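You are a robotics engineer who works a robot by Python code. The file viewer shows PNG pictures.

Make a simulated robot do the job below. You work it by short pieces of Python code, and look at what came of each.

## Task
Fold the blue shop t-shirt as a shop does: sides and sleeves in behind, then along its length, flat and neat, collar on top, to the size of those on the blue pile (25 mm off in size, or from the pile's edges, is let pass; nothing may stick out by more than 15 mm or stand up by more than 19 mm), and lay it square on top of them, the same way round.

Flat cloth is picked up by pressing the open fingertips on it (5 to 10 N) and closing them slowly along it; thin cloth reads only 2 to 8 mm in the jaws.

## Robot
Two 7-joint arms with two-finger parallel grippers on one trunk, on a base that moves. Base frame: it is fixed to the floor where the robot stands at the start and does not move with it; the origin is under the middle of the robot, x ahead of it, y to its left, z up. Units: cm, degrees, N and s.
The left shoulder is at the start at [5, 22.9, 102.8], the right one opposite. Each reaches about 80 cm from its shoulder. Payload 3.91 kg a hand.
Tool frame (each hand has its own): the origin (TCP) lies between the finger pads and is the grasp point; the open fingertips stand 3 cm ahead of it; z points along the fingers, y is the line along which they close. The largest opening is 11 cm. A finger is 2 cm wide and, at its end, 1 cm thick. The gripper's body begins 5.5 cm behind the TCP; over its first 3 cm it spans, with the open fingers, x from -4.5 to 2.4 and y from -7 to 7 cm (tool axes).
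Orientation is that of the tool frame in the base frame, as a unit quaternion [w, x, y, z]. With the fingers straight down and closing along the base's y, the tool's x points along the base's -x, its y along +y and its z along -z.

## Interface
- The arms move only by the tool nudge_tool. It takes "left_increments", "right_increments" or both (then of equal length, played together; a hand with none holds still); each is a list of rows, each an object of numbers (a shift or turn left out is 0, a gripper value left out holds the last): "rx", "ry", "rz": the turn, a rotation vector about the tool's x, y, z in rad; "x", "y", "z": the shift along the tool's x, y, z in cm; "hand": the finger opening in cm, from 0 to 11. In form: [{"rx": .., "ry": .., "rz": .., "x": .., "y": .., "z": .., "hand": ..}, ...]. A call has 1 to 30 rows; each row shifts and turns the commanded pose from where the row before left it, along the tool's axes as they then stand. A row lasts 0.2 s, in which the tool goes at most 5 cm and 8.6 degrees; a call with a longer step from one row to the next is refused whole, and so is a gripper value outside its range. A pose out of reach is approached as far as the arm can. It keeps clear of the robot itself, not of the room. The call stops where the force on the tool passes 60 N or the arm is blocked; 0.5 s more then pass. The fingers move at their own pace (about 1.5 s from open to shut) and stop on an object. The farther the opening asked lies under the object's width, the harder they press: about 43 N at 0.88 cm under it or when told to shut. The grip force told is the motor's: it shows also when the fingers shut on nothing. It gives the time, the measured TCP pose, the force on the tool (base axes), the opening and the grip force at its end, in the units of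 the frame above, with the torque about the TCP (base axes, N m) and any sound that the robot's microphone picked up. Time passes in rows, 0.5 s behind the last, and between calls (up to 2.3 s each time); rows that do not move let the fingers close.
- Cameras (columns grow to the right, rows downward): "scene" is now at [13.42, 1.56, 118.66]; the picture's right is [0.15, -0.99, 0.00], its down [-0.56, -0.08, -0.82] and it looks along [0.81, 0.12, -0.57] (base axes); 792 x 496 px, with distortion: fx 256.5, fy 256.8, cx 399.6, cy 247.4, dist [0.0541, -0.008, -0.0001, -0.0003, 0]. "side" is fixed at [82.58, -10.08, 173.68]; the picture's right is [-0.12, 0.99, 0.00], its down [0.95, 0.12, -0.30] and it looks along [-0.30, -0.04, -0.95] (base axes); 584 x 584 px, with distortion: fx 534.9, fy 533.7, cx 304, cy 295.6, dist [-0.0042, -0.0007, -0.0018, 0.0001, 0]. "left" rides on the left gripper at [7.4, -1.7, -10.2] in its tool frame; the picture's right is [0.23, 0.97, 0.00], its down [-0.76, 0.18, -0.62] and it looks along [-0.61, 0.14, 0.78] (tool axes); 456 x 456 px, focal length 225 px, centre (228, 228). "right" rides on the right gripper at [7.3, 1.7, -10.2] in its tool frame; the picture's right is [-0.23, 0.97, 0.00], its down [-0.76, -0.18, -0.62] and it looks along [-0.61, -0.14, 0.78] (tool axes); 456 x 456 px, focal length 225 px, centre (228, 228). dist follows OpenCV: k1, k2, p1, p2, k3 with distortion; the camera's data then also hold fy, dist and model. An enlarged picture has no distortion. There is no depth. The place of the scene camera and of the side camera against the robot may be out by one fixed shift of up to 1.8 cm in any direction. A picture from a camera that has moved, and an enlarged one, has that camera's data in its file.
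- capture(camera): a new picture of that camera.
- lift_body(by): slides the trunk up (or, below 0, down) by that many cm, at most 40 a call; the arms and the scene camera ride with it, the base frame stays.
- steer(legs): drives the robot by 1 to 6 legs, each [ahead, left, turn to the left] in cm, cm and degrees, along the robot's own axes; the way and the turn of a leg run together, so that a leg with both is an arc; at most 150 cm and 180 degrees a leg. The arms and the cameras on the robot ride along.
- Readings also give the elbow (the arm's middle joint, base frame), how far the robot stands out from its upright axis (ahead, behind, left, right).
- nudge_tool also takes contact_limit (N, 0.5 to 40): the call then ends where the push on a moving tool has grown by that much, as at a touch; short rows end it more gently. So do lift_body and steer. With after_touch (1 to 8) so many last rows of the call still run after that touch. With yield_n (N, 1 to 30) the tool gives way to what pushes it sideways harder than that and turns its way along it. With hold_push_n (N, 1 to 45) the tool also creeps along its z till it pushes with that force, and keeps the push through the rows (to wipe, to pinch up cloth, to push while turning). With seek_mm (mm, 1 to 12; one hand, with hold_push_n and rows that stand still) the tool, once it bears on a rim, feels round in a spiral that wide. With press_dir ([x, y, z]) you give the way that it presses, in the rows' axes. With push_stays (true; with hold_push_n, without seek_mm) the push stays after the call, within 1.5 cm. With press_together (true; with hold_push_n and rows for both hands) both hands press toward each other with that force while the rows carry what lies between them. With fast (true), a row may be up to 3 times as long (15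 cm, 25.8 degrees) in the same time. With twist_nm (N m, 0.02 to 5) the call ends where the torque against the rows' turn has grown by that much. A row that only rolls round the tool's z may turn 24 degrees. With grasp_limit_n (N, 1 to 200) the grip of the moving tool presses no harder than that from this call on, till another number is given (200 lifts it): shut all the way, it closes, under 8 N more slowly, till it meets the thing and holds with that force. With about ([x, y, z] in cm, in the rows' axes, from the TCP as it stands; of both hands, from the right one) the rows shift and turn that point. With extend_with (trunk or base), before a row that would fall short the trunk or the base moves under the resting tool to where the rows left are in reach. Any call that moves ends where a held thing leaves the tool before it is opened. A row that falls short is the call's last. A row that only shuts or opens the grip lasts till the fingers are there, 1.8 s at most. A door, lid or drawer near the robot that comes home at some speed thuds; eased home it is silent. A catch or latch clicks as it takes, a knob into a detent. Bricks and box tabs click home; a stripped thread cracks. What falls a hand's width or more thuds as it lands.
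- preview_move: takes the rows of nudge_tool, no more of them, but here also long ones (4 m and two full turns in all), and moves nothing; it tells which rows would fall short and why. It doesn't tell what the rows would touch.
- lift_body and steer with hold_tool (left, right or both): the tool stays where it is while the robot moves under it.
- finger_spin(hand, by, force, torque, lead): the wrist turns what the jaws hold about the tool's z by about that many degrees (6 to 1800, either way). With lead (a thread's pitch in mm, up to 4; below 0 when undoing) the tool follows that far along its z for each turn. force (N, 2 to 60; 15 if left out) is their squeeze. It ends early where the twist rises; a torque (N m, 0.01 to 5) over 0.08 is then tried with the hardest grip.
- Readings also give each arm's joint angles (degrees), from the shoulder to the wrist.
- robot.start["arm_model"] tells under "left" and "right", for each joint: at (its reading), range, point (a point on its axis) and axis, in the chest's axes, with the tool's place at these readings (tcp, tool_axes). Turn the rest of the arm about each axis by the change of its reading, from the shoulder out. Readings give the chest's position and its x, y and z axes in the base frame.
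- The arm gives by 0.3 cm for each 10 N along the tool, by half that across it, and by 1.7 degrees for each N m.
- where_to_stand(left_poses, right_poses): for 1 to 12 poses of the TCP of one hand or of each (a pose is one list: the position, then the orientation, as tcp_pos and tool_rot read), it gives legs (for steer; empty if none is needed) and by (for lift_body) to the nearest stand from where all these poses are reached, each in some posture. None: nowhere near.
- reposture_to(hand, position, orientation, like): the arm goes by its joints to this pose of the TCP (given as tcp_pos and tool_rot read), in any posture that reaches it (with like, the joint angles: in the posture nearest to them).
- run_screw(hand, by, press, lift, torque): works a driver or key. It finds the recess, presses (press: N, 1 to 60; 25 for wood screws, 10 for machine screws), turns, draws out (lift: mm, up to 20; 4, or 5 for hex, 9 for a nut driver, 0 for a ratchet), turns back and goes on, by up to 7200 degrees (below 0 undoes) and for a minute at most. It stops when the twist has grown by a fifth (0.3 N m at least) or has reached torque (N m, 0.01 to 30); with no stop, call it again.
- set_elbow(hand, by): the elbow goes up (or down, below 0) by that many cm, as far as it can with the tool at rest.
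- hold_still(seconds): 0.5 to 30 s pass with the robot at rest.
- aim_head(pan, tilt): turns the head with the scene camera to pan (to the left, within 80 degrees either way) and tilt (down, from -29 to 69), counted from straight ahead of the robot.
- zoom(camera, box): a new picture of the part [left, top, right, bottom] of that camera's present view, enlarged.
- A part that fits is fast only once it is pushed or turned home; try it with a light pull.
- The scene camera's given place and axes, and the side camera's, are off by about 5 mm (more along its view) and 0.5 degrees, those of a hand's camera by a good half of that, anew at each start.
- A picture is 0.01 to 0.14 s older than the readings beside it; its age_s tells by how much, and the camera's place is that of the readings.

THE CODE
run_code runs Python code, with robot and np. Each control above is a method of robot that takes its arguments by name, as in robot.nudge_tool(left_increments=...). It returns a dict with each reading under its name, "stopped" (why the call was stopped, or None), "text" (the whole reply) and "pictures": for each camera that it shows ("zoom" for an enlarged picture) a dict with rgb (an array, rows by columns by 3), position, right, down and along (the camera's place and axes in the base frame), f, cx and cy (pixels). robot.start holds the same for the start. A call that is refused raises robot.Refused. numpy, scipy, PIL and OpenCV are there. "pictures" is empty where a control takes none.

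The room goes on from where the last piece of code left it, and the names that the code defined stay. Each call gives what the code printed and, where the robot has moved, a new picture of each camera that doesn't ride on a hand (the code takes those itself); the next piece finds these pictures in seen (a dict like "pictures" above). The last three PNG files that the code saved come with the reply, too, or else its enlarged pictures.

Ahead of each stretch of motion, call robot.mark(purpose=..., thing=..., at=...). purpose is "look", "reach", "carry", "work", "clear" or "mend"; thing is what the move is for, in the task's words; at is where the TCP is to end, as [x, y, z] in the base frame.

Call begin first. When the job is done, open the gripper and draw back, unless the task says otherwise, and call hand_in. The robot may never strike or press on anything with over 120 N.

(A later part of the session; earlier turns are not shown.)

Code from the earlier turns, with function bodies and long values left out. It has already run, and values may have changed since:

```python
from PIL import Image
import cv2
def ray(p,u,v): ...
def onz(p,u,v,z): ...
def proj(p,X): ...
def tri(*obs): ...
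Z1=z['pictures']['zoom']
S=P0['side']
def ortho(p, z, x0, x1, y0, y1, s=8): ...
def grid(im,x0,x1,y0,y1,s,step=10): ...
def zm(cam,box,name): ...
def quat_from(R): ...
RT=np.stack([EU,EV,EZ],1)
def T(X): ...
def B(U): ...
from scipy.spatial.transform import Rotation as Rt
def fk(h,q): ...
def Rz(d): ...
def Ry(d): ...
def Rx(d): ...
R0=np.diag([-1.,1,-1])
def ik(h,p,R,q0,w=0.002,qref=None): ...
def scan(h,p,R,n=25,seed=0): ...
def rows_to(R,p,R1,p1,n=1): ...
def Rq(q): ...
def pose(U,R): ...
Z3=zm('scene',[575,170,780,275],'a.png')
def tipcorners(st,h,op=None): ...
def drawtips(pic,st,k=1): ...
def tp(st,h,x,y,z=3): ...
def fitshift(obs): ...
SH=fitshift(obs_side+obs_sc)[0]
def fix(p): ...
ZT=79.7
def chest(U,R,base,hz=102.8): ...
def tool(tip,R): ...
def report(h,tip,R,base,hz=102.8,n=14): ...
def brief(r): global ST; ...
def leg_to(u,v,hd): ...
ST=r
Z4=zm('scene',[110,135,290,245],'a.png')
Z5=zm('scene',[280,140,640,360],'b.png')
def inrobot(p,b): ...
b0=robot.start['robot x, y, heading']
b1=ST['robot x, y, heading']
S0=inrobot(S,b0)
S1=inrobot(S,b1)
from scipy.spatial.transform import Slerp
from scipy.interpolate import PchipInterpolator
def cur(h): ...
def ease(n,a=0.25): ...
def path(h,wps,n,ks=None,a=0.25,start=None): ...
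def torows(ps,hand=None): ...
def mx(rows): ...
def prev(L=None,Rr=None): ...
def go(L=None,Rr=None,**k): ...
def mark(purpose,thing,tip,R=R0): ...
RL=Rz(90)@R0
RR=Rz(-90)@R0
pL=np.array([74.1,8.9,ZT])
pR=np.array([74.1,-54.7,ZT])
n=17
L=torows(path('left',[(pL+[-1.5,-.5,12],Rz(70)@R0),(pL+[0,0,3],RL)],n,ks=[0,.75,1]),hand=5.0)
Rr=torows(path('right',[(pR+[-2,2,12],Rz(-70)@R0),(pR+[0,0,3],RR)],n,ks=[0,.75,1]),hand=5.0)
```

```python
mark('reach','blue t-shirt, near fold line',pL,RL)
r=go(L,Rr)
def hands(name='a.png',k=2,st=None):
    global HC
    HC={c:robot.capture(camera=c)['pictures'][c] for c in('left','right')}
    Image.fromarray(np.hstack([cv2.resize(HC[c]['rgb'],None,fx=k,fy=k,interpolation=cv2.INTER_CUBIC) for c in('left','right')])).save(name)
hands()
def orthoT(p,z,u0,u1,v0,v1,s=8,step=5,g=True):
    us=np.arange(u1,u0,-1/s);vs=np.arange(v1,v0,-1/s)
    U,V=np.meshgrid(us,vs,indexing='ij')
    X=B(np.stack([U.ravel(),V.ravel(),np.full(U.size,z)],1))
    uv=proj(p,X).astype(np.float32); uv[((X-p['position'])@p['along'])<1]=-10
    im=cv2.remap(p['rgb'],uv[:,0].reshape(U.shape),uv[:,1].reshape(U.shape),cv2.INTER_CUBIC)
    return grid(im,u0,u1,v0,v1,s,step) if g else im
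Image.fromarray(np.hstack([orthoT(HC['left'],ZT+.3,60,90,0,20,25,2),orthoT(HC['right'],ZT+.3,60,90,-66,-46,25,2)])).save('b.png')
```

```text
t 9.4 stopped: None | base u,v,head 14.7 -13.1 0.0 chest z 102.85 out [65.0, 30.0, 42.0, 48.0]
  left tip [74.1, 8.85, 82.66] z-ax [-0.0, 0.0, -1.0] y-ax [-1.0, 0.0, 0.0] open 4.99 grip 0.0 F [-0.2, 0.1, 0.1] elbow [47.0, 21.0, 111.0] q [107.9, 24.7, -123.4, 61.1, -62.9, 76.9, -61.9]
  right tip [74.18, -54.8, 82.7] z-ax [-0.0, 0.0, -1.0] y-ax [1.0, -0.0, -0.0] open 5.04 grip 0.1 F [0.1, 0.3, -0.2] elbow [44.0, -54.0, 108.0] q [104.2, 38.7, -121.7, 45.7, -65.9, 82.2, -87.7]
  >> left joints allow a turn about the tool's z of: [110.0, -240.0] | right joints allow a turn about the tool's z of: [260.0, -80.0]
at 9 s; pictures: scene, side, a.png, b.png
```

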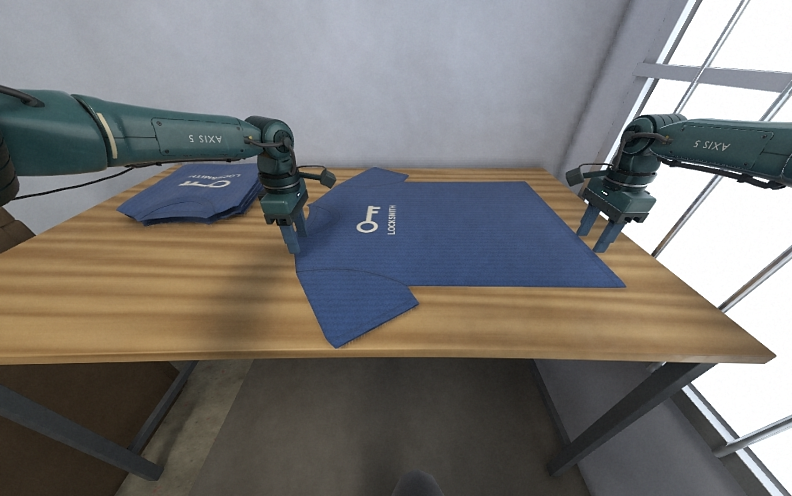

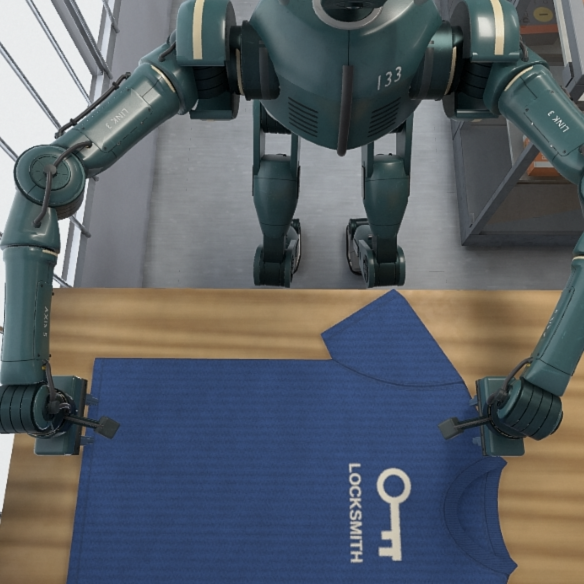

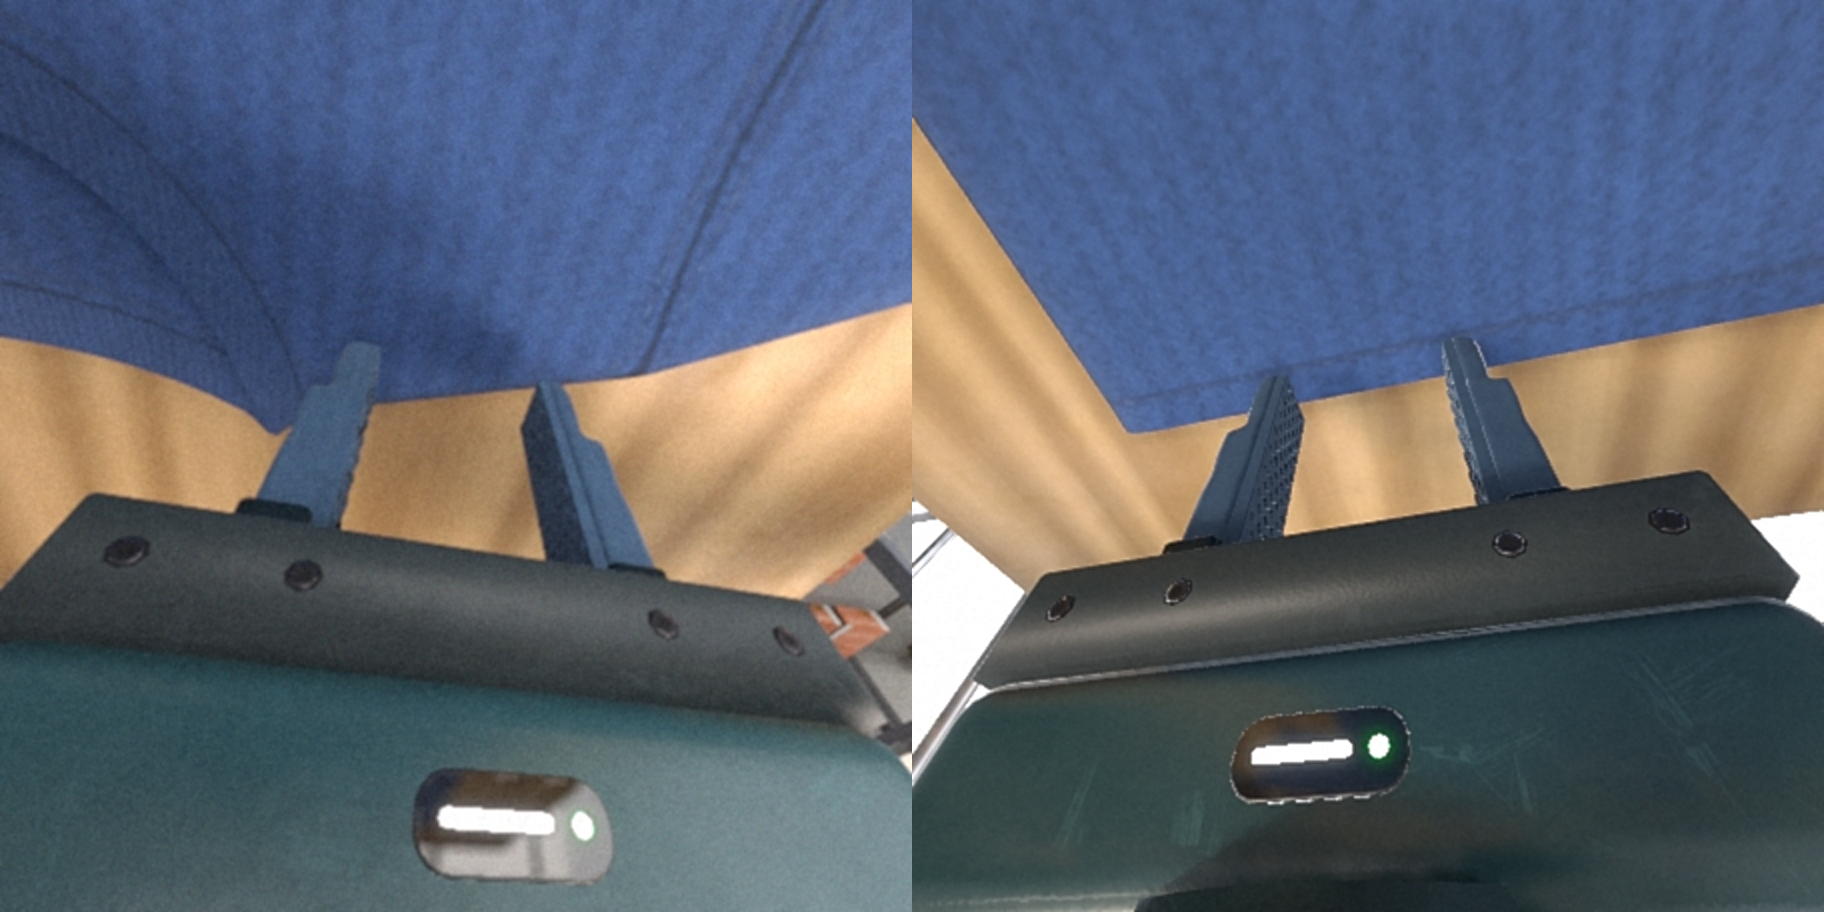

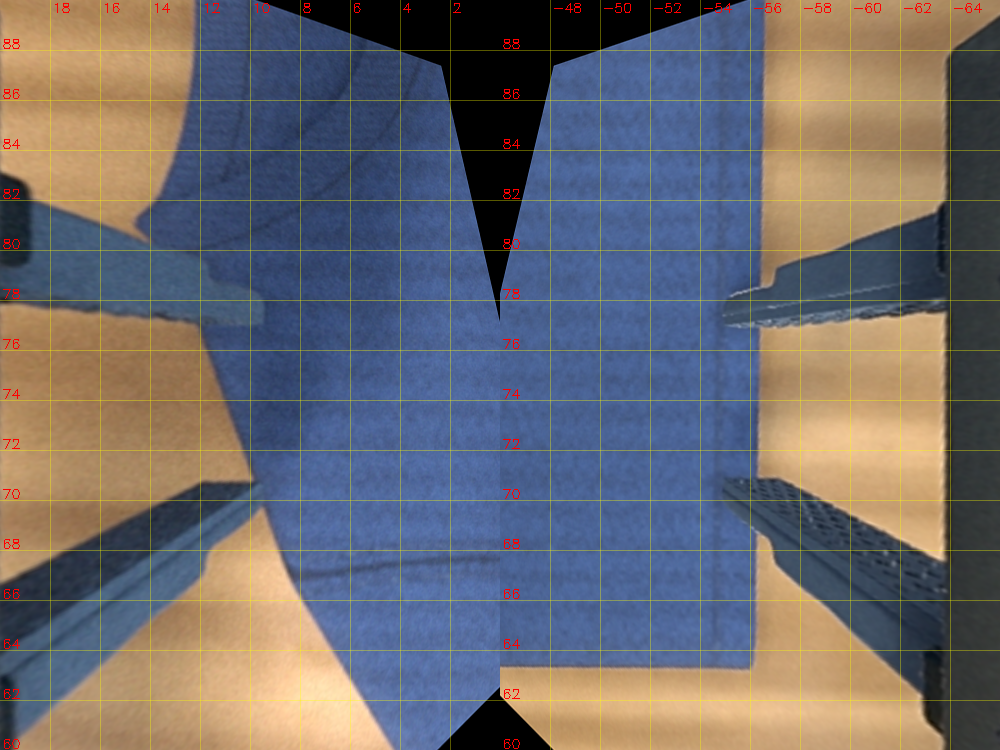

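```python
L=torows(path('left',[(np.array([74.25,8.75,ZT-.5]),RL)],7,a=0))
Rr=torows(path('right',[(np.array([74.2,-54.6,ZT-.5]),RR)],7,a=0))
r=go(L,Rr,contact_limit=3)
```

```text
t 11.2 stopped: stopped in row 6 (left hand): the force on the tool changed by as much as was asked; the commanded pose now lies on the row's line, as far along as the tool got | base u,v,head 14.7 -13.1 0.0 chest z 102.85 out [65.0, 30.0, 42.0, 48.0]
  left tip [74.15, 8.82, 80.61] z-ax [0.0, 0.0, -1.0] y-ax [-1.0, -0.01, -0.0] open 4.99 grip 0.0 F [-0.5, 0.1, 1.5] elbow [48.0, 21.0, 110.0] q [105.8, 24.7, -123.5, 61.0, -63.8, 74.9, -61.2]
  right tip [74.19, -54.63, 80.5] z-ax [0.0, -0.0, -1.0] y-ax [1.0, 0.0, 0.0] open 5.04 grip 0.1 F [0.3, -0.1, 1.2] elbow [44.0, -54.0, 107.0] q [102.1, 39.0, -121.5, 46.7, -66.5, 79.6, -87.0]
  >> left joints allow a turn about the tool's z of: [110.0, -240.0] | right joints allow a turn about the tool's z of: [260.0, -80.0] | stopped in row 6 (left hand): the force on the tool changed by as much as was asked; the commanded pose now lies on the row's line, as far along as the tool got
at 11 s; pictures: scene, side
```

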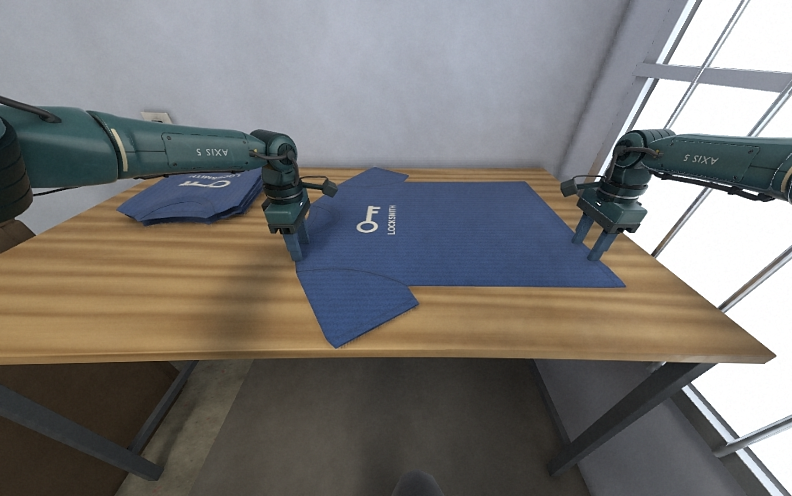

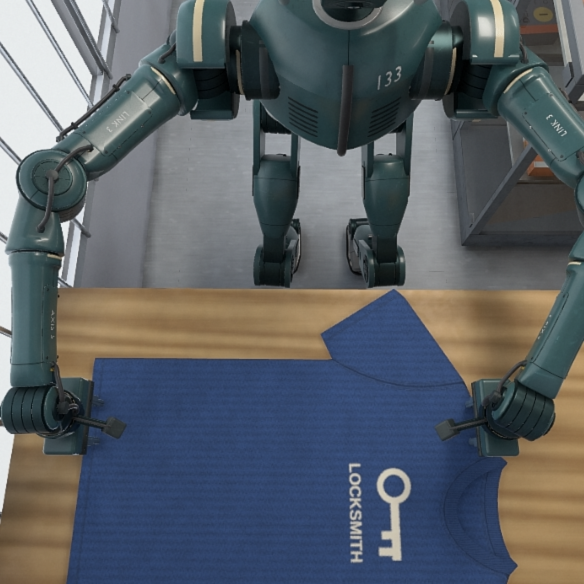

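```python
mark('work','blue t-shirt, pinch the near fold line',[74.2,8.8,80.4],RL)
def pinchrows(w,step=0.5,pre=4,post=2):
    hs=list(np.arange(w-step,1.3,-step))+[0.0]
    return [dict(hand=float(w)) for _ in range(pre)]+[dict(hand=float(x)) for x in hs]+[dict(hand=0.0) for _ in range(post)]
rows=pinchrows(5.0,0.4)
r=go(rows,rows,hold_push_n=7)
hands()
```

```text
t 24.6 stopped: None | base u,v,head 14.7 -13.1 0.0 chest z 102.85 out [65.0, 30.0, 42.0, 48.0]
  left tip [74.15, 8.82, 80.56] z-ax [0.0, -0.0, -1.0] y-ax [-1.0, -0.0, -0.0] open 0.52 grip 6.4 F [-0.4, -0.1, 6.2] elbow [48.0, 21.0, 109.0] q [105.4, 24.7, -123.0, 60.8, -64.2, 74.9, -61.4]
  right tip [74.16, -54.53, 80.44] z-ax [0.01, -0.0, -1.0] y-ax [1.0, 0.0, 0.01] open 0.57 grip 5.0 F [-0.9, 1.2, 8.2] elbow [44.0, -54.0, 107.0] q [101.9, 39.3, -121.2, 47.3, -67.1, 79.2, -86.5]
  >> left joints allow a turn about the tool's z of: [110.0, -240.0] | right joints allow a turn about the tool's z of: [260.0, -80.0]
at 25 s; pictures: scene, side, a.png
```

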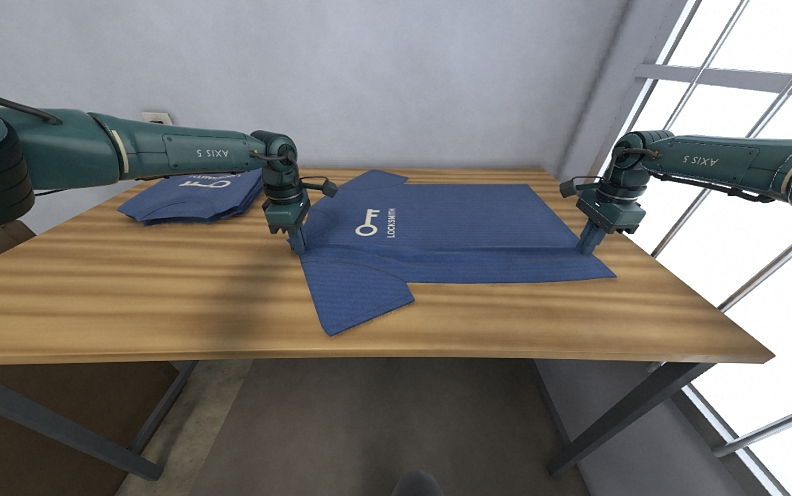

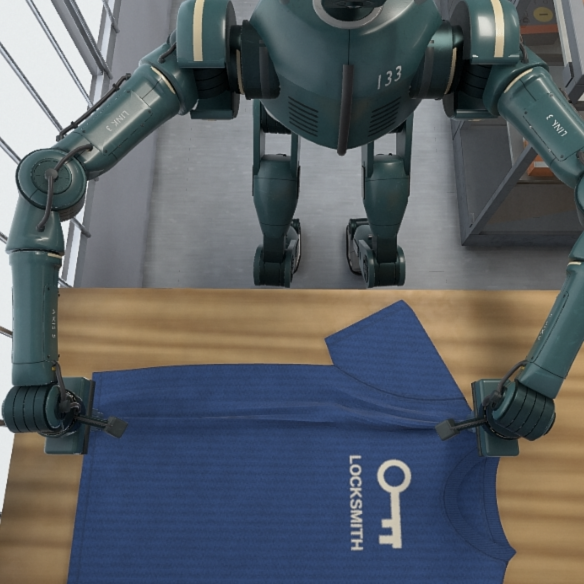

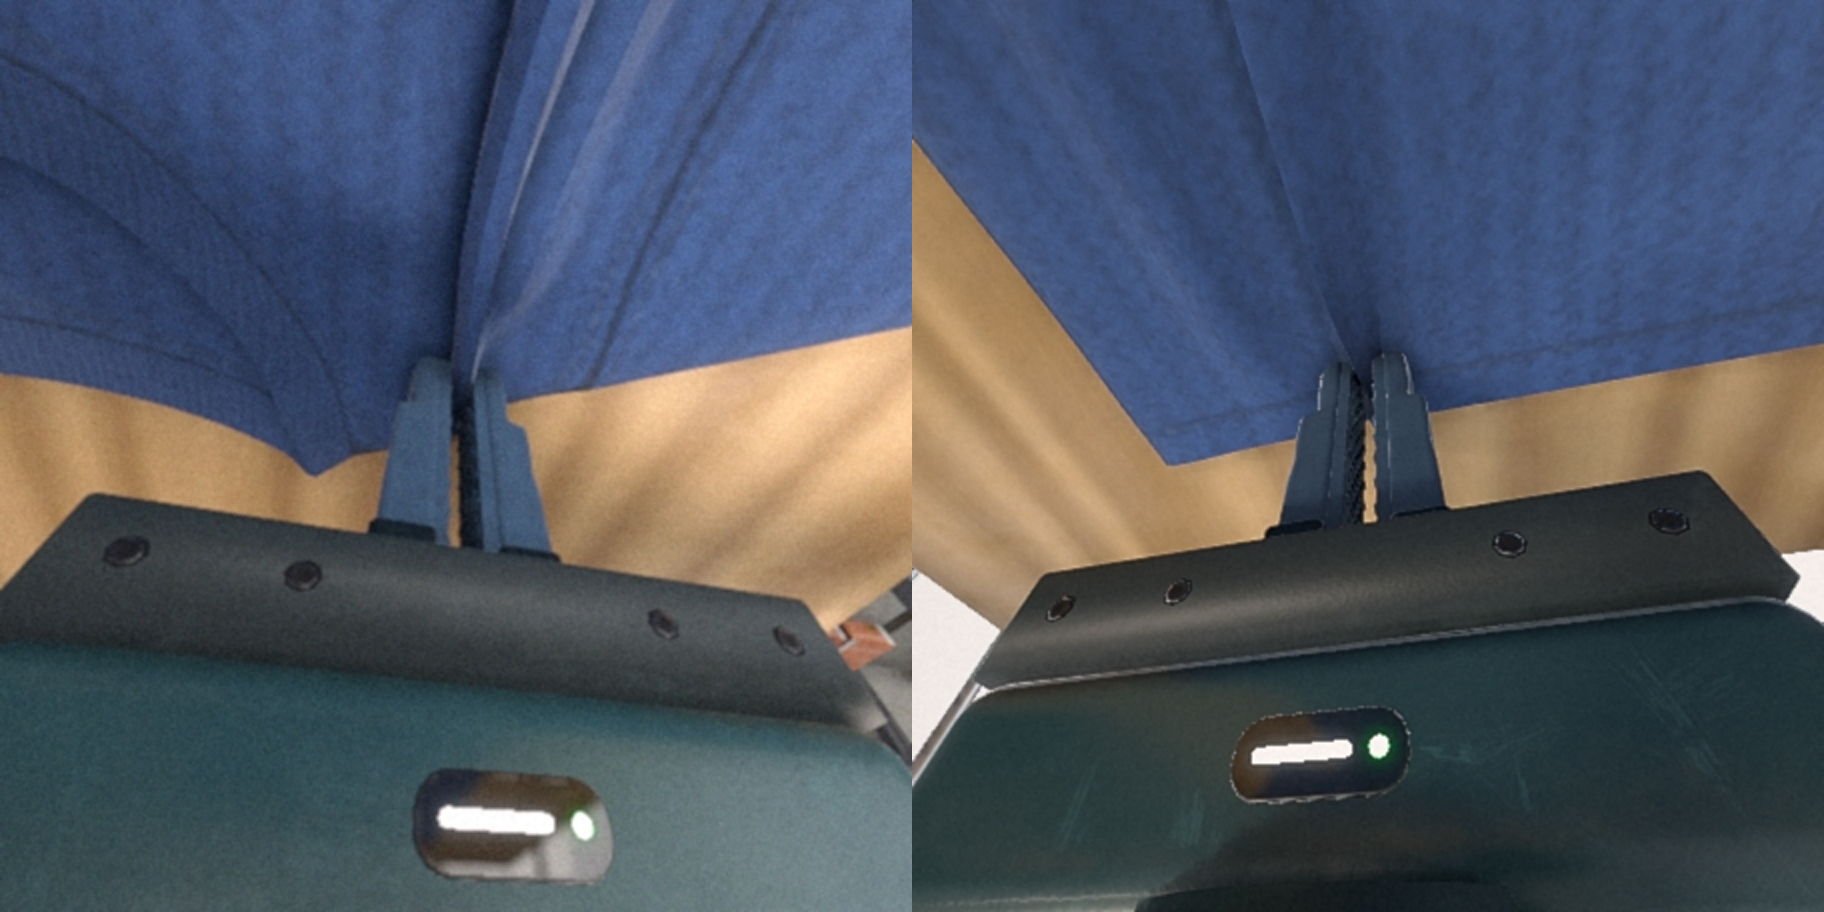

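```python
ZT=80.2
mark('work','blue t-shirt, lift by the near fold line',[72,10,92],RL)
n=10
L=torows(path('left',[(np.array([72.5,10.1,92]),Ry(-5)@RL)],n,a=.4),hand=0)
Rr=torows(path('right',[(np.array([72.5,-53.6,92]),Ry(-5)@RR)],n,a=.4),hand=0)
r=go(L,Rr)
hands()
Zx=zm('scene',[260,140,660,360],'b.png')
```

```text
t 27.0 stopped: None | base u,v,head 14.7 -13.1 0.0 chest z 102.87 out [63.0, 30.0, 45.0, 50.0]
  left tip [72.53, 10.15, 91.6] z-ax [0.08, -0.0, -1.0] y-ax [-1.0, 0.0, -0.08] open 0.49 grip 4.6 F [-0.0, -1.0, -0.5] elbow [44.0, 24.0, 115.0] q [118.1, 31.3, -119.9, 70.0, -65.0, 81.6, -58.4]
  right tip [72.61, -53.65, 91.57] z-ax [0.08, -0.0, -1.0] y-ax [1.0, -0.0, 0.08] open 0.36 grip 43.0 F [0.0, 0.9, -0.6] elbow [41.0, -57.0, 112.0] q [115.9, 44.7, -118.9, 58.4, -70.1, 86.8, -80.6]
  >> left joints allow a turn about the tool's z of: [110.0, -240.0] | right joints allow a turn about the tool's z of: [250.0, -90.0]
at 27 s; pictures: scene, side, a.png, b.png
```

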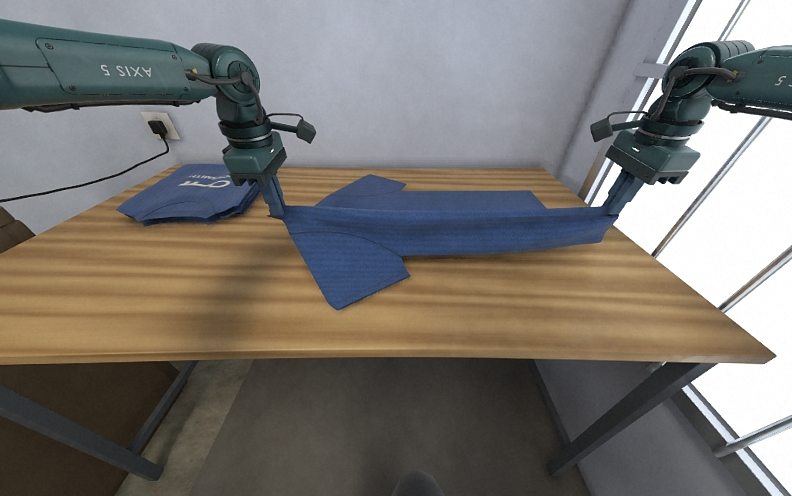

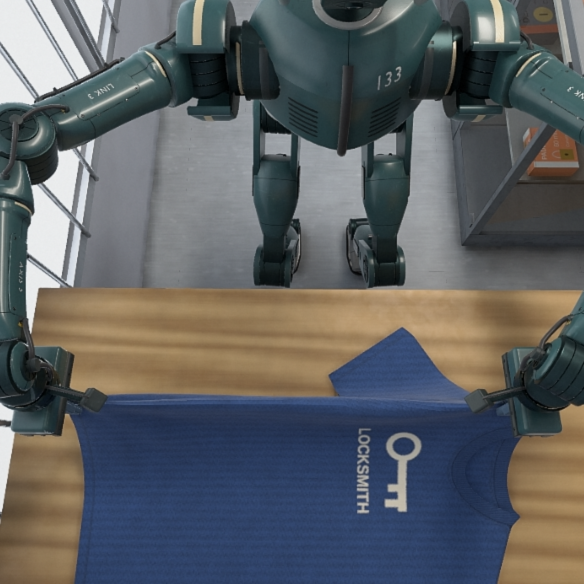

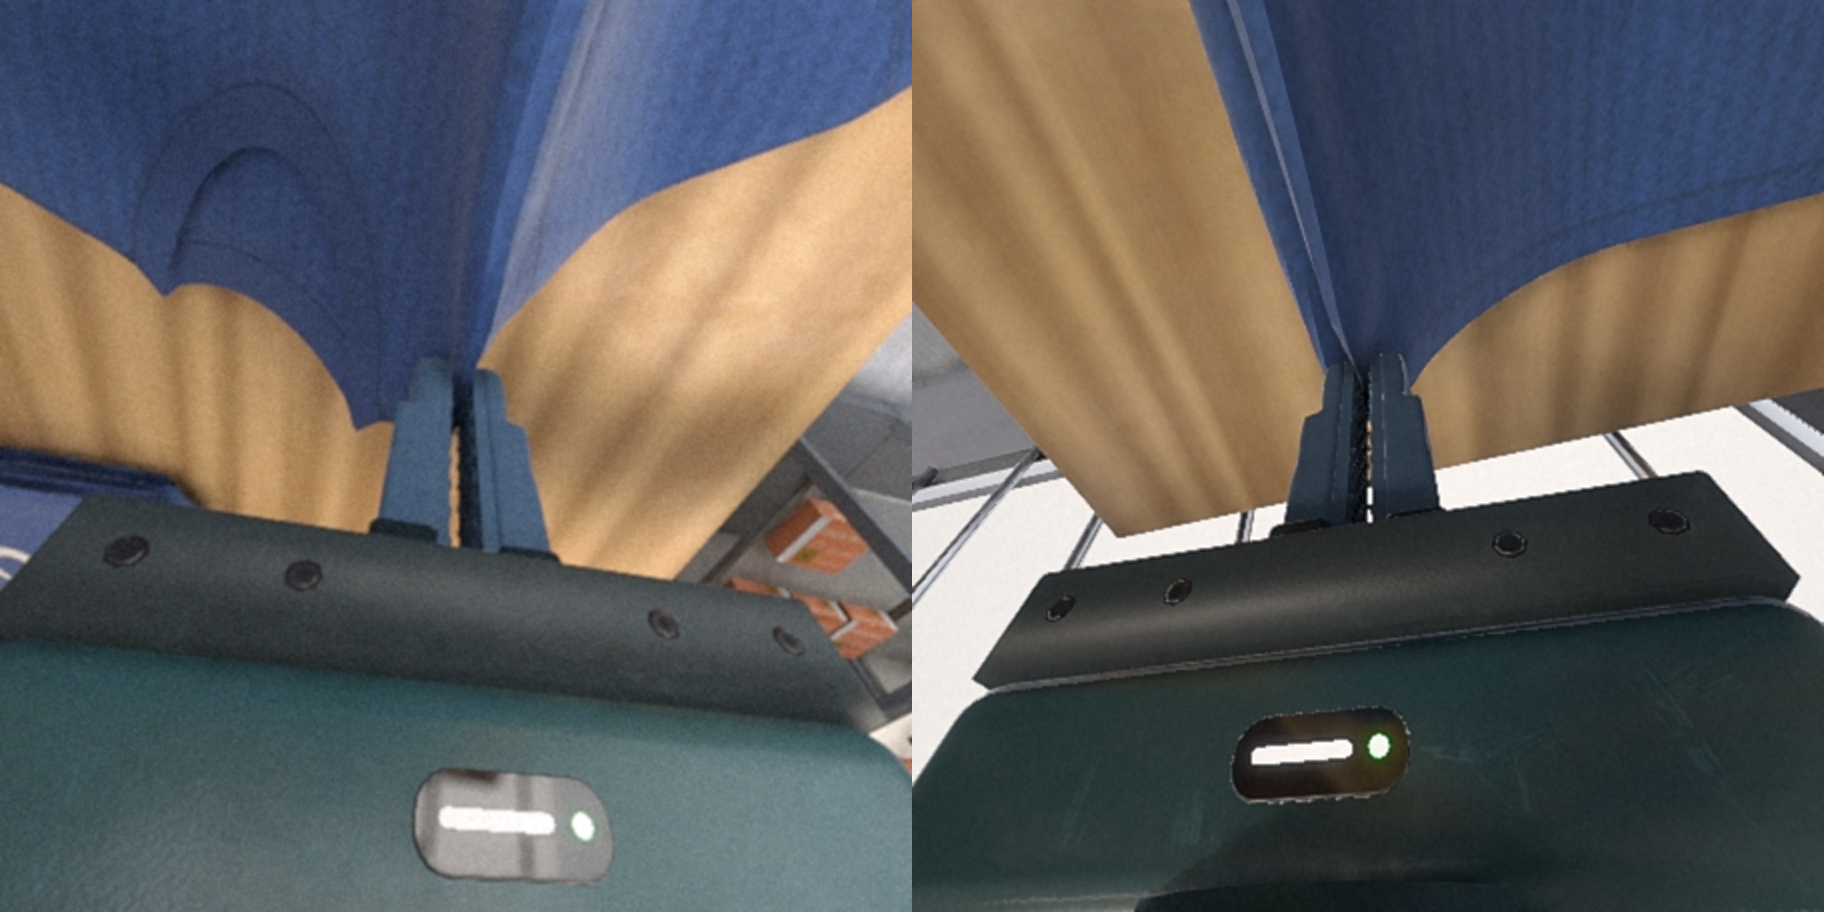

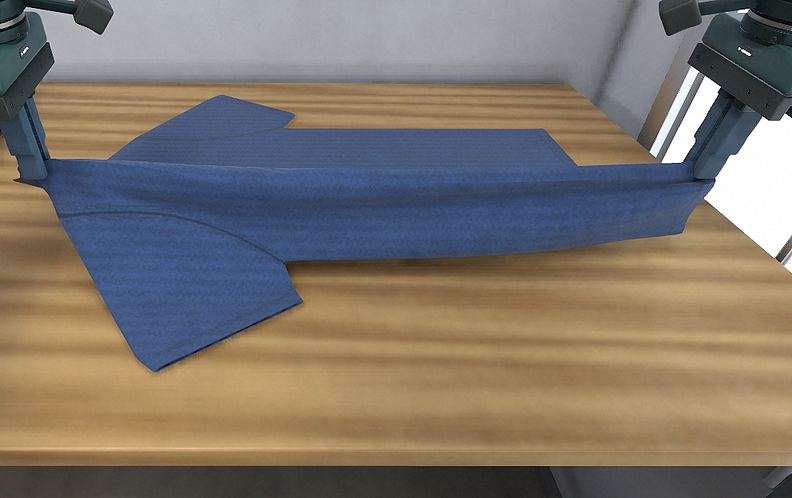

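```python
SP=63.8
def both(wps,n,ks=None,a=.25,hand=0):
    L=torows(path('left',[(np.array([u,v+SP/2,z]),Ry(-t)@RL) for u,v,z,t in wps],n,ks,a),hand=hand)
    Rr=torows(path('right',[(np.array([u,v-SP/2,z]),Ry(-t)@RR) for u,v,z,t in wps],n,ks,a),hand=hand)
    return L,Rr
L,Rr=both([(63,-18,116,25),(53,-16.3,132,40),(47,-16,136,45)],26)
t=prev(L,Rr)
if 'every row' in t:
    mark('work','blue t-shirt, lift to turn it over',[47,15.9,136],Ry(-45)@RL)
    r=go(L,Rr)
    hands()
```

```text
L 26 (np.float64(2.79), np.float64(2.1))
R 26 (np.float64(2.79), np.float64(2.1))
right hand would fall short: row 25 (row 25: joint 1, 6 at its end (1 is at the shoulder); short by 0.6 cm and 0.0 degrees; another posture of the arm reaches the last pose; with extend_with the robot looks for a place from which the rows are in reach)
at 27 s; pictures: scene, side
```

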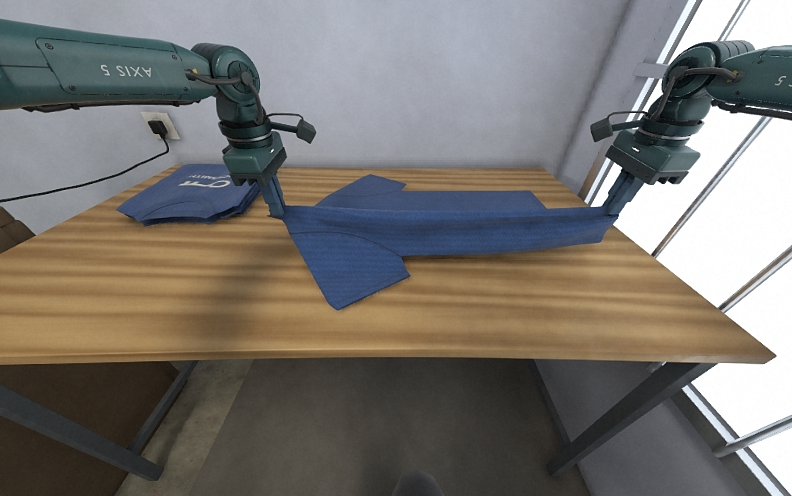

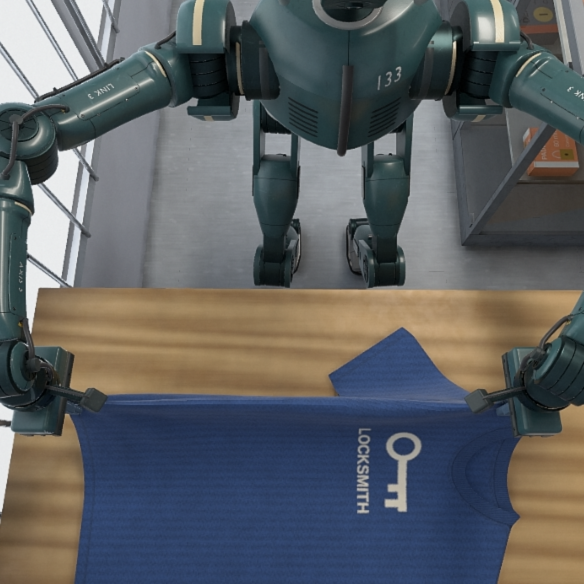

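```python
L,Rr=both([(63,-18,115,28),(53,-16.3,130,47),(46.5,-16,133.5,56)],25)
t=prev(L,Rr)
if 'every row' in t:
    mark('work','blue t-shirt, lift to turn it over',[46.5,15.9,133.5],Ry(-56)@RL)
    r=go(L,Rr)
    hands()
```

```text
L 25 (np.float64(2.83), np.float64(2.9))
R 25 (np.float64(2.83), np.float64(2.9))
every row is in reach
t 32.8 stopped: None | base u,v,head 14.7 -13.1 0.0 chest z 102.88 out [33.0, 30.0, 54.0, 55.0]
  left tip [46.29, 15.75, 133.36] z-ax [0.83, -0.0, -0.56] y-ax [-0.56, 0.0, -0.83] open 0.49 grip 4.5 F [0.3, -0.2, -0.7] elbow [25.0, 34.0, 122.0] q [163.1, 54.5, -82.2, 95.5, -77.5, 110.3, -46.3]
  right tip [46.34, -48.03, 133.3] z-ax [0.83, 0.0, -0.56] y-ax [0.56, 0.0, 0.83] open 0.36 grip 43.1 F [-0.4, 0.6, -0.7] elbow [24.0, -62.0, 119.0] q [163.2, 60.4, -82.3, 92.2, -79.8, 111.9, -55.7]
  >> left joints allow a turn about the tool's z of: [120.0, -220.0] | right joints allow a turn about the tool's z of: [220.0, -110.0]
at 33 s; pictures: scene, side, a.png
```

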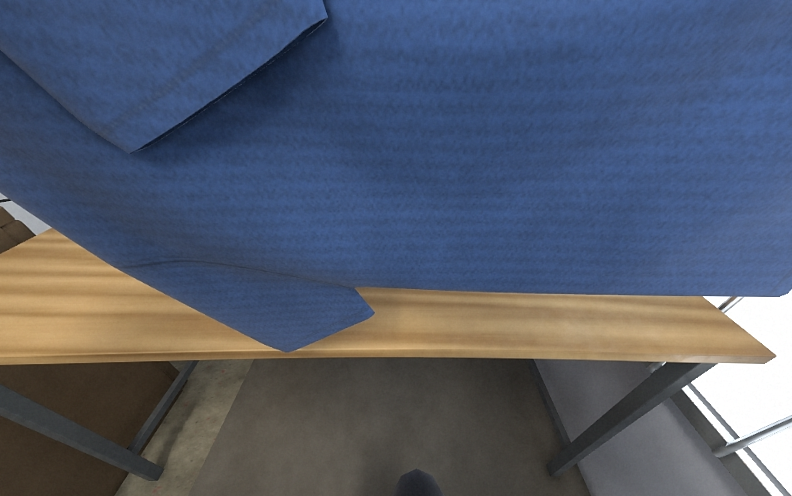

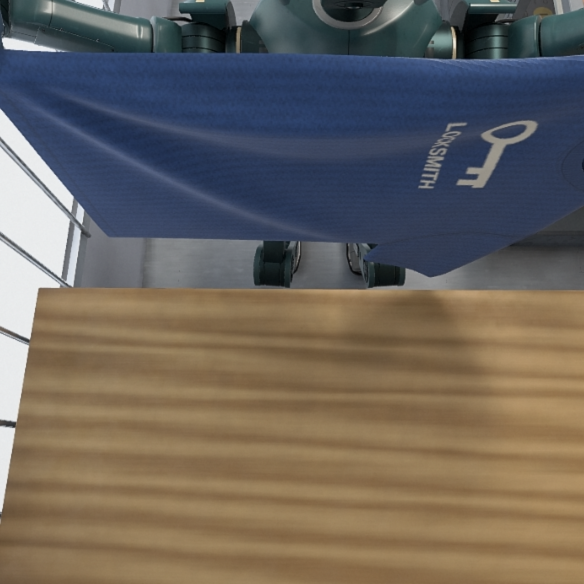

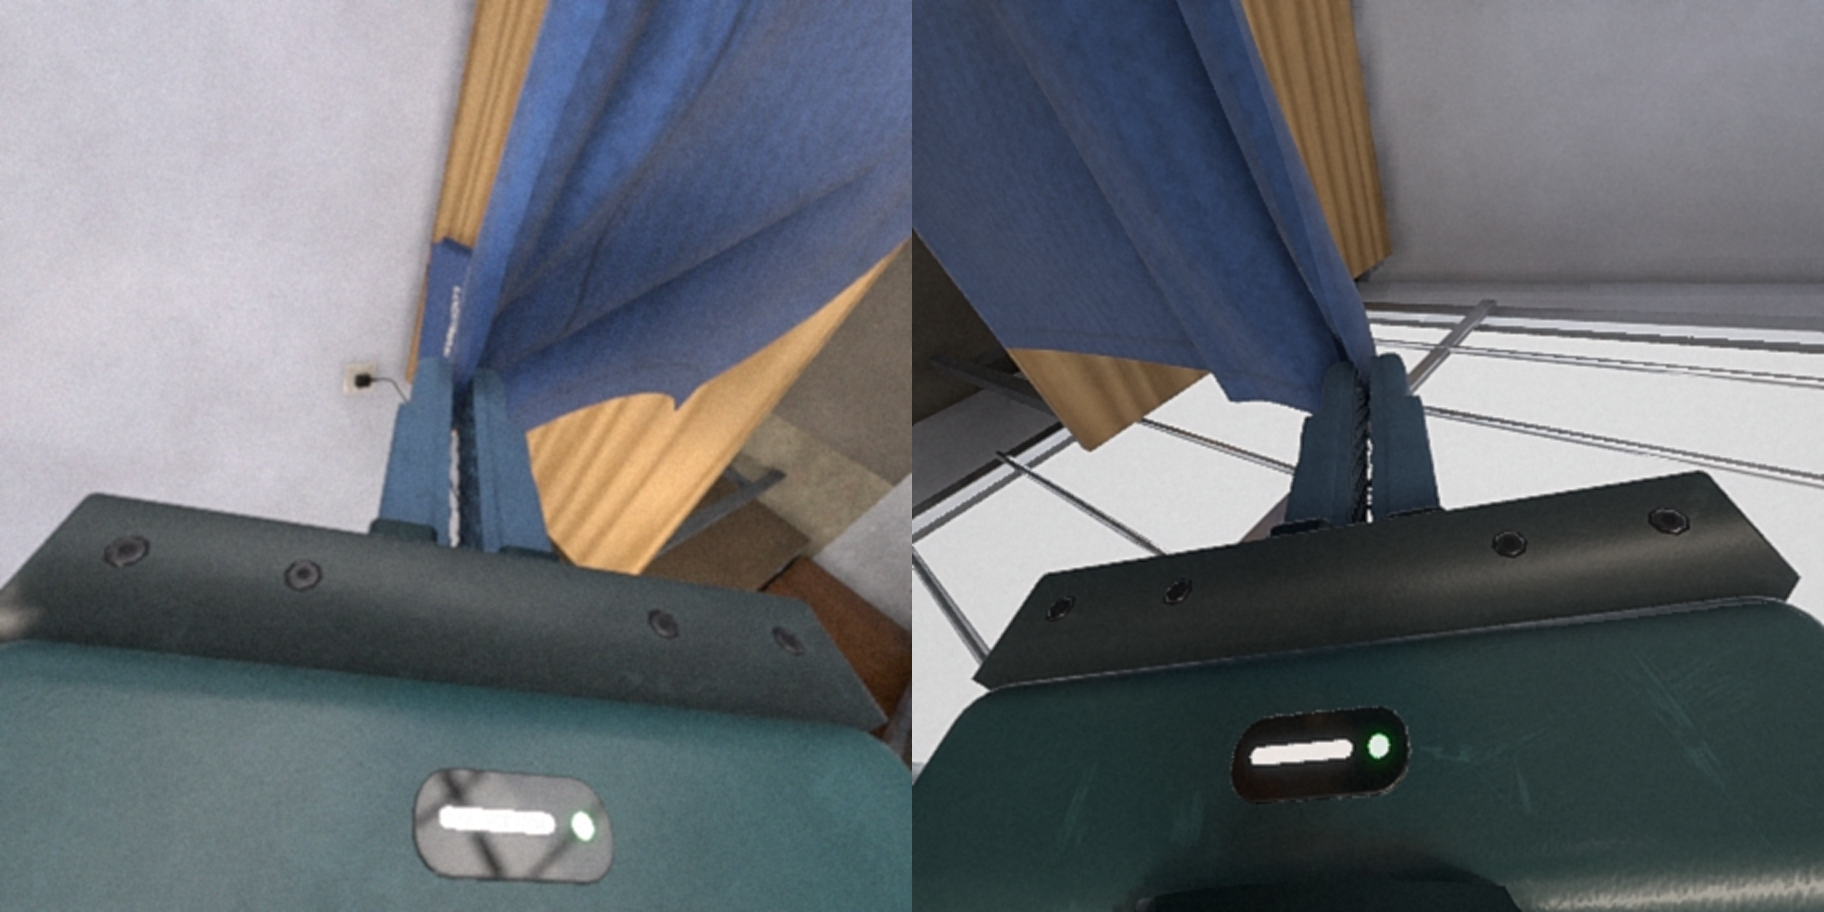

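```python
print(T(tri((fix(seen['scene']),287,351),(fix(seen['side']),432,276))[0]))
L,Rr=both([(47,-15.7,125,48),(50,-15,116,36),(56,-14,108.5,25)],15)
t=prev(L,Rr)
if 'every row' in t:
    mark('work','blue t-shirt, lay it face down with one side folded',[56,17.9,108.5],Ry(-25)@RL)
    r=go(L,Rr)
```

```text
[48.24  3.35 82.03]
L 15 (np.float64(2.44), np.float64(3.1))
R 15 (np.float64(2.44), np.float64(3.1))
every row is in reach
t 37.3 stopped: None | base u,v,head 14.7 -13.1 0.0 chest z 102.79 out [43.0, 30.0, 57.0, 57.0]
  left tip [56.09, 17.95, 108.55] z-ax [0.43, 0.0, -0.9] y-ax [-0.9, -0.0, -0.43] open 0.49 grip 4.8 F [-0.4, -0.6, -0.6] elbow [29.0, 37.0, 114.0] q [139.6, 66.2, -97.4, 110.3, -75.9, 100.5, -45.1]
  right tip [56.12, -45.95, 108.52] z-ax [0.43, 0.0, -0.9] y-ax [0.9, 0.0, 0.43] open 0.34 grip 43.1 F [-0.1, 0.7, -0.5] elbow [29.0, -64.0, 113.0] q [138.2, 68.3, -95.7, 109.6, -76.9, 101.6, -47.8]
  >> left joints allow a turn about the tool's z of: [120.0, -220.0] | right joints allow a turn about the tool's z of: [220.0, -120.0]
at 37 s; pictures: scene, side
```

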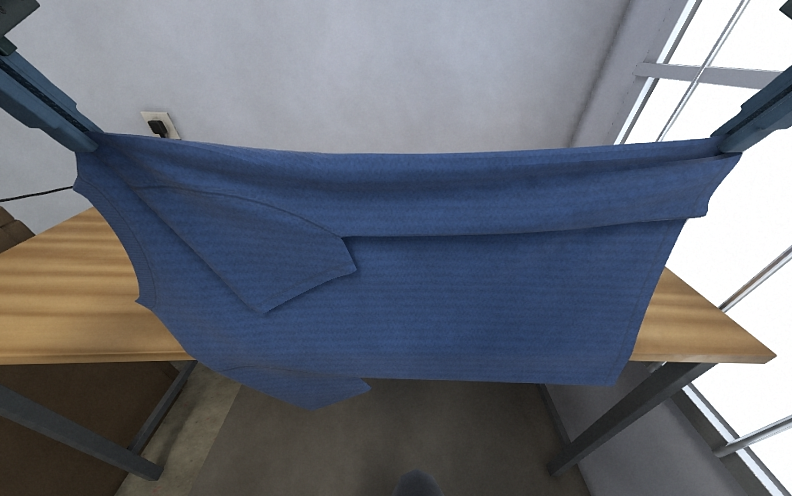

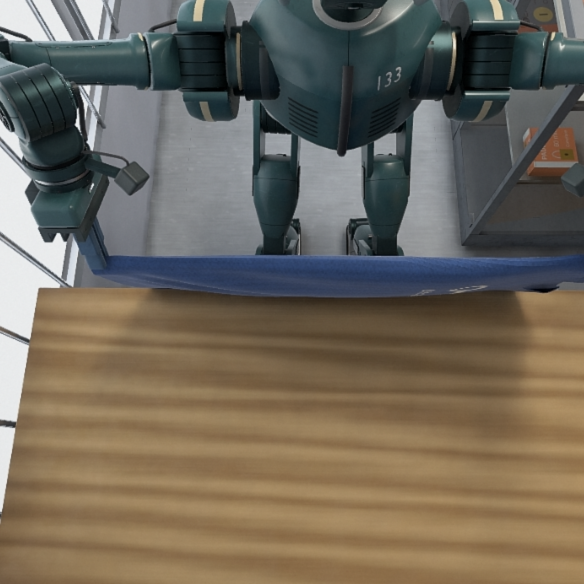

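```python
mark('work','blue t-shirt, lay it face down with one side folded',[76,17.9,108.5],Ry(-25)@RL)
r=robot.steer(legs=[leg_to(34.3,-13.0,0)]);brief(r)
hands()
```

```text
t 39.1 stopped: None | base u,v,head 34.3 -13.4 0.0 chest z 102.77 out [43.0, 30.0, 57.0, 57.0]
  left tip [76.02, 17.9, 108.53] z-ax [0.42, 0.0, -0.91] y-ax [-0.91, 0.0, -0.42] open 0.47 grip 4.3 F [0.0, -0.6, -0.6] elbow [49.0, 37.0, 114.0] q [139.5, 66.0, -97.3, 110.0, -75.6, 100.8, -45.3]
  right tip [75.88, -45.97, 108.53] z-ax [0.43, -0.0, -0.9] y-ax [0.9, -0.0, 0.43] open 0.34 grip 42.8 F [-0.0, 0.7, -0.5] elbow [48.0, -64.0, 113.0] q [138.1, 68.2, -95.6, 109.3, -76.6, 101.8, -47.9]
at 39 s; pictures: scene, side, a.png
```

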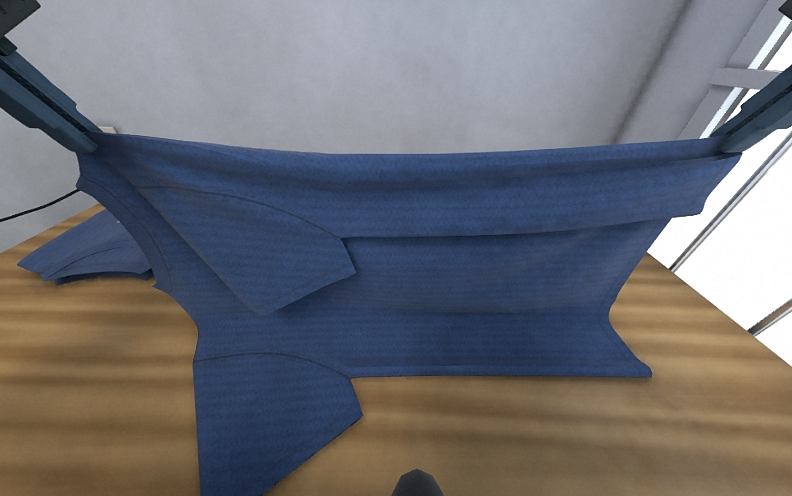

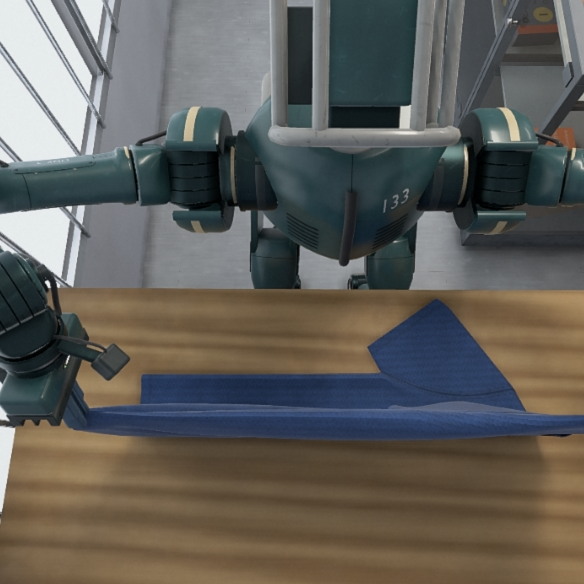

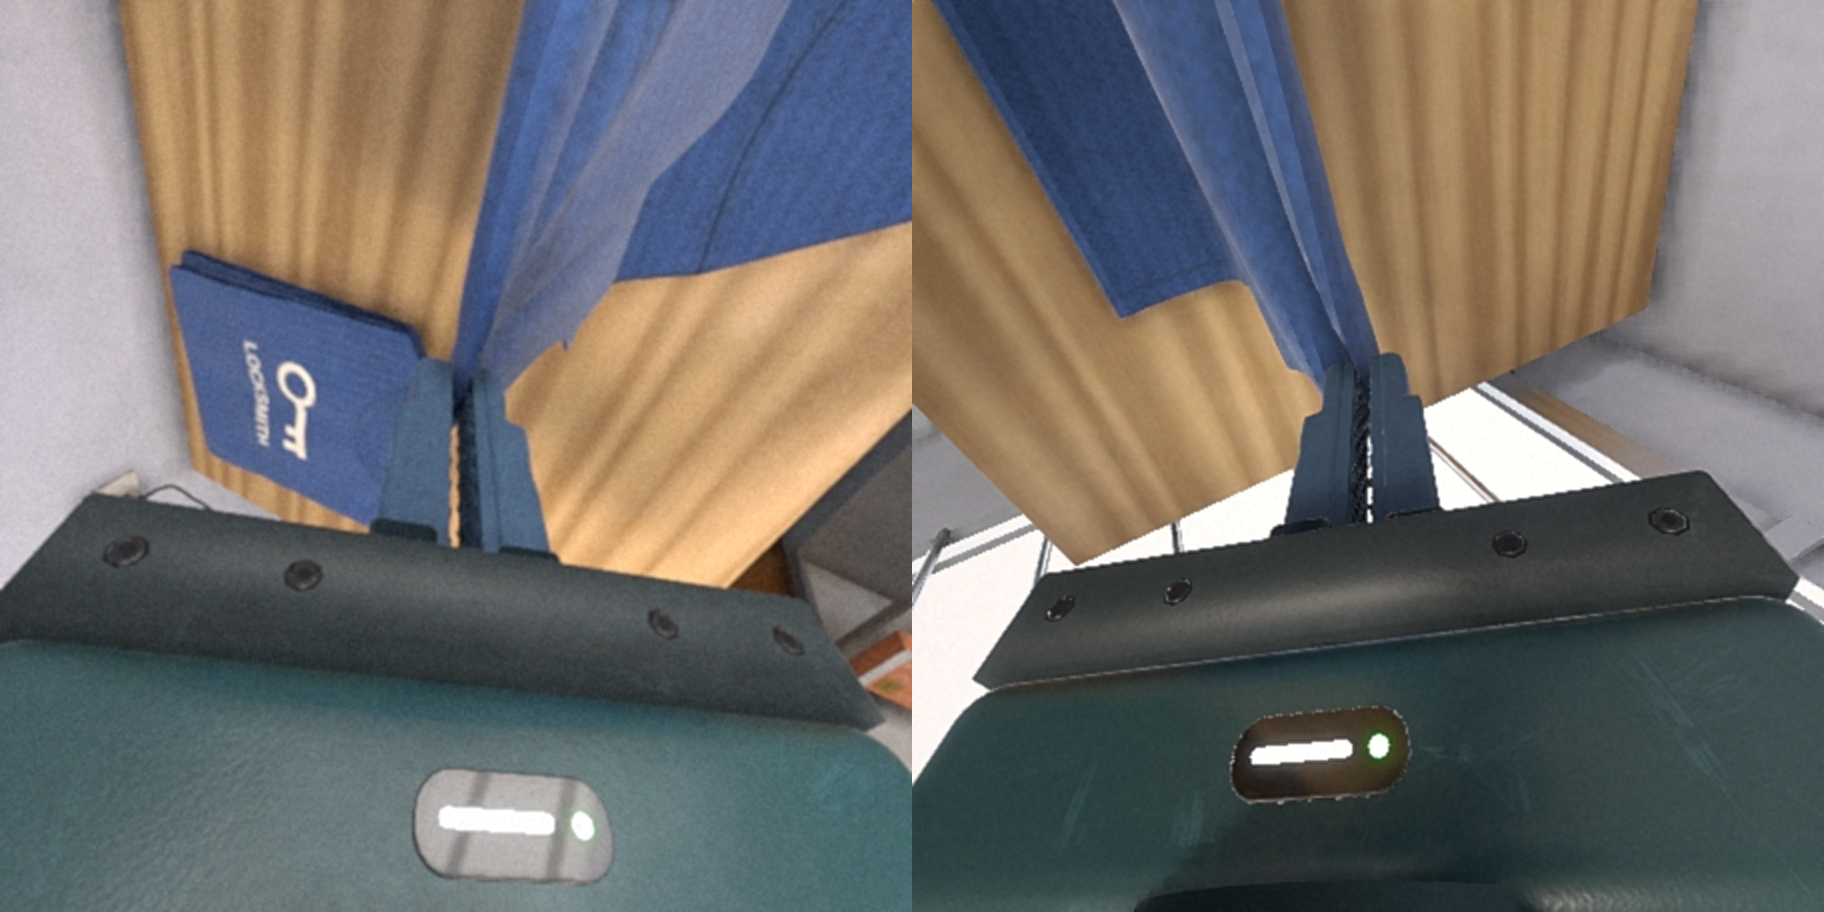

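```python
Sd=fix(seen['side'])
for k,(u,v) in {'slvTop':(438,298.5),'slvLow':(368,347),'pit':(381,374),'hem':(142,374.5),'edge':(300,289.5)}.items(): print(k,T(onz(Sd,u,v,ZT+.2)))
Z7=zm('left',[70,110,230,270],'b.png')
for uu,tl in ((99,0),(100,4),(101,7),(102,10),(103,13)):
    L,Rr=both([(86,-14,99.5,20),(uu-4.5,-14,89,tl+4),(uu,-14,82,tl)],20);print(uu,tl,robot.preview_move(left_increments=L,right_increments=Rr)['text'])
```

```text
slvTop [51.96  4.64 80.4 ]
slvLow [60.99 -8.29 80.4 ]
pit [65.75 -6.17 80.4 ]
hem [ 66.12 -47.63  80.4 ]
edge [ 50.39 -20.35  80.4 ]
99 0 every row is in reach
100 4 every row is in reach
101 7 every row is in reach
102 10 every row is in reach
103 13 every row is in reach
at 41 s; pictures: scene, side, b.png
```

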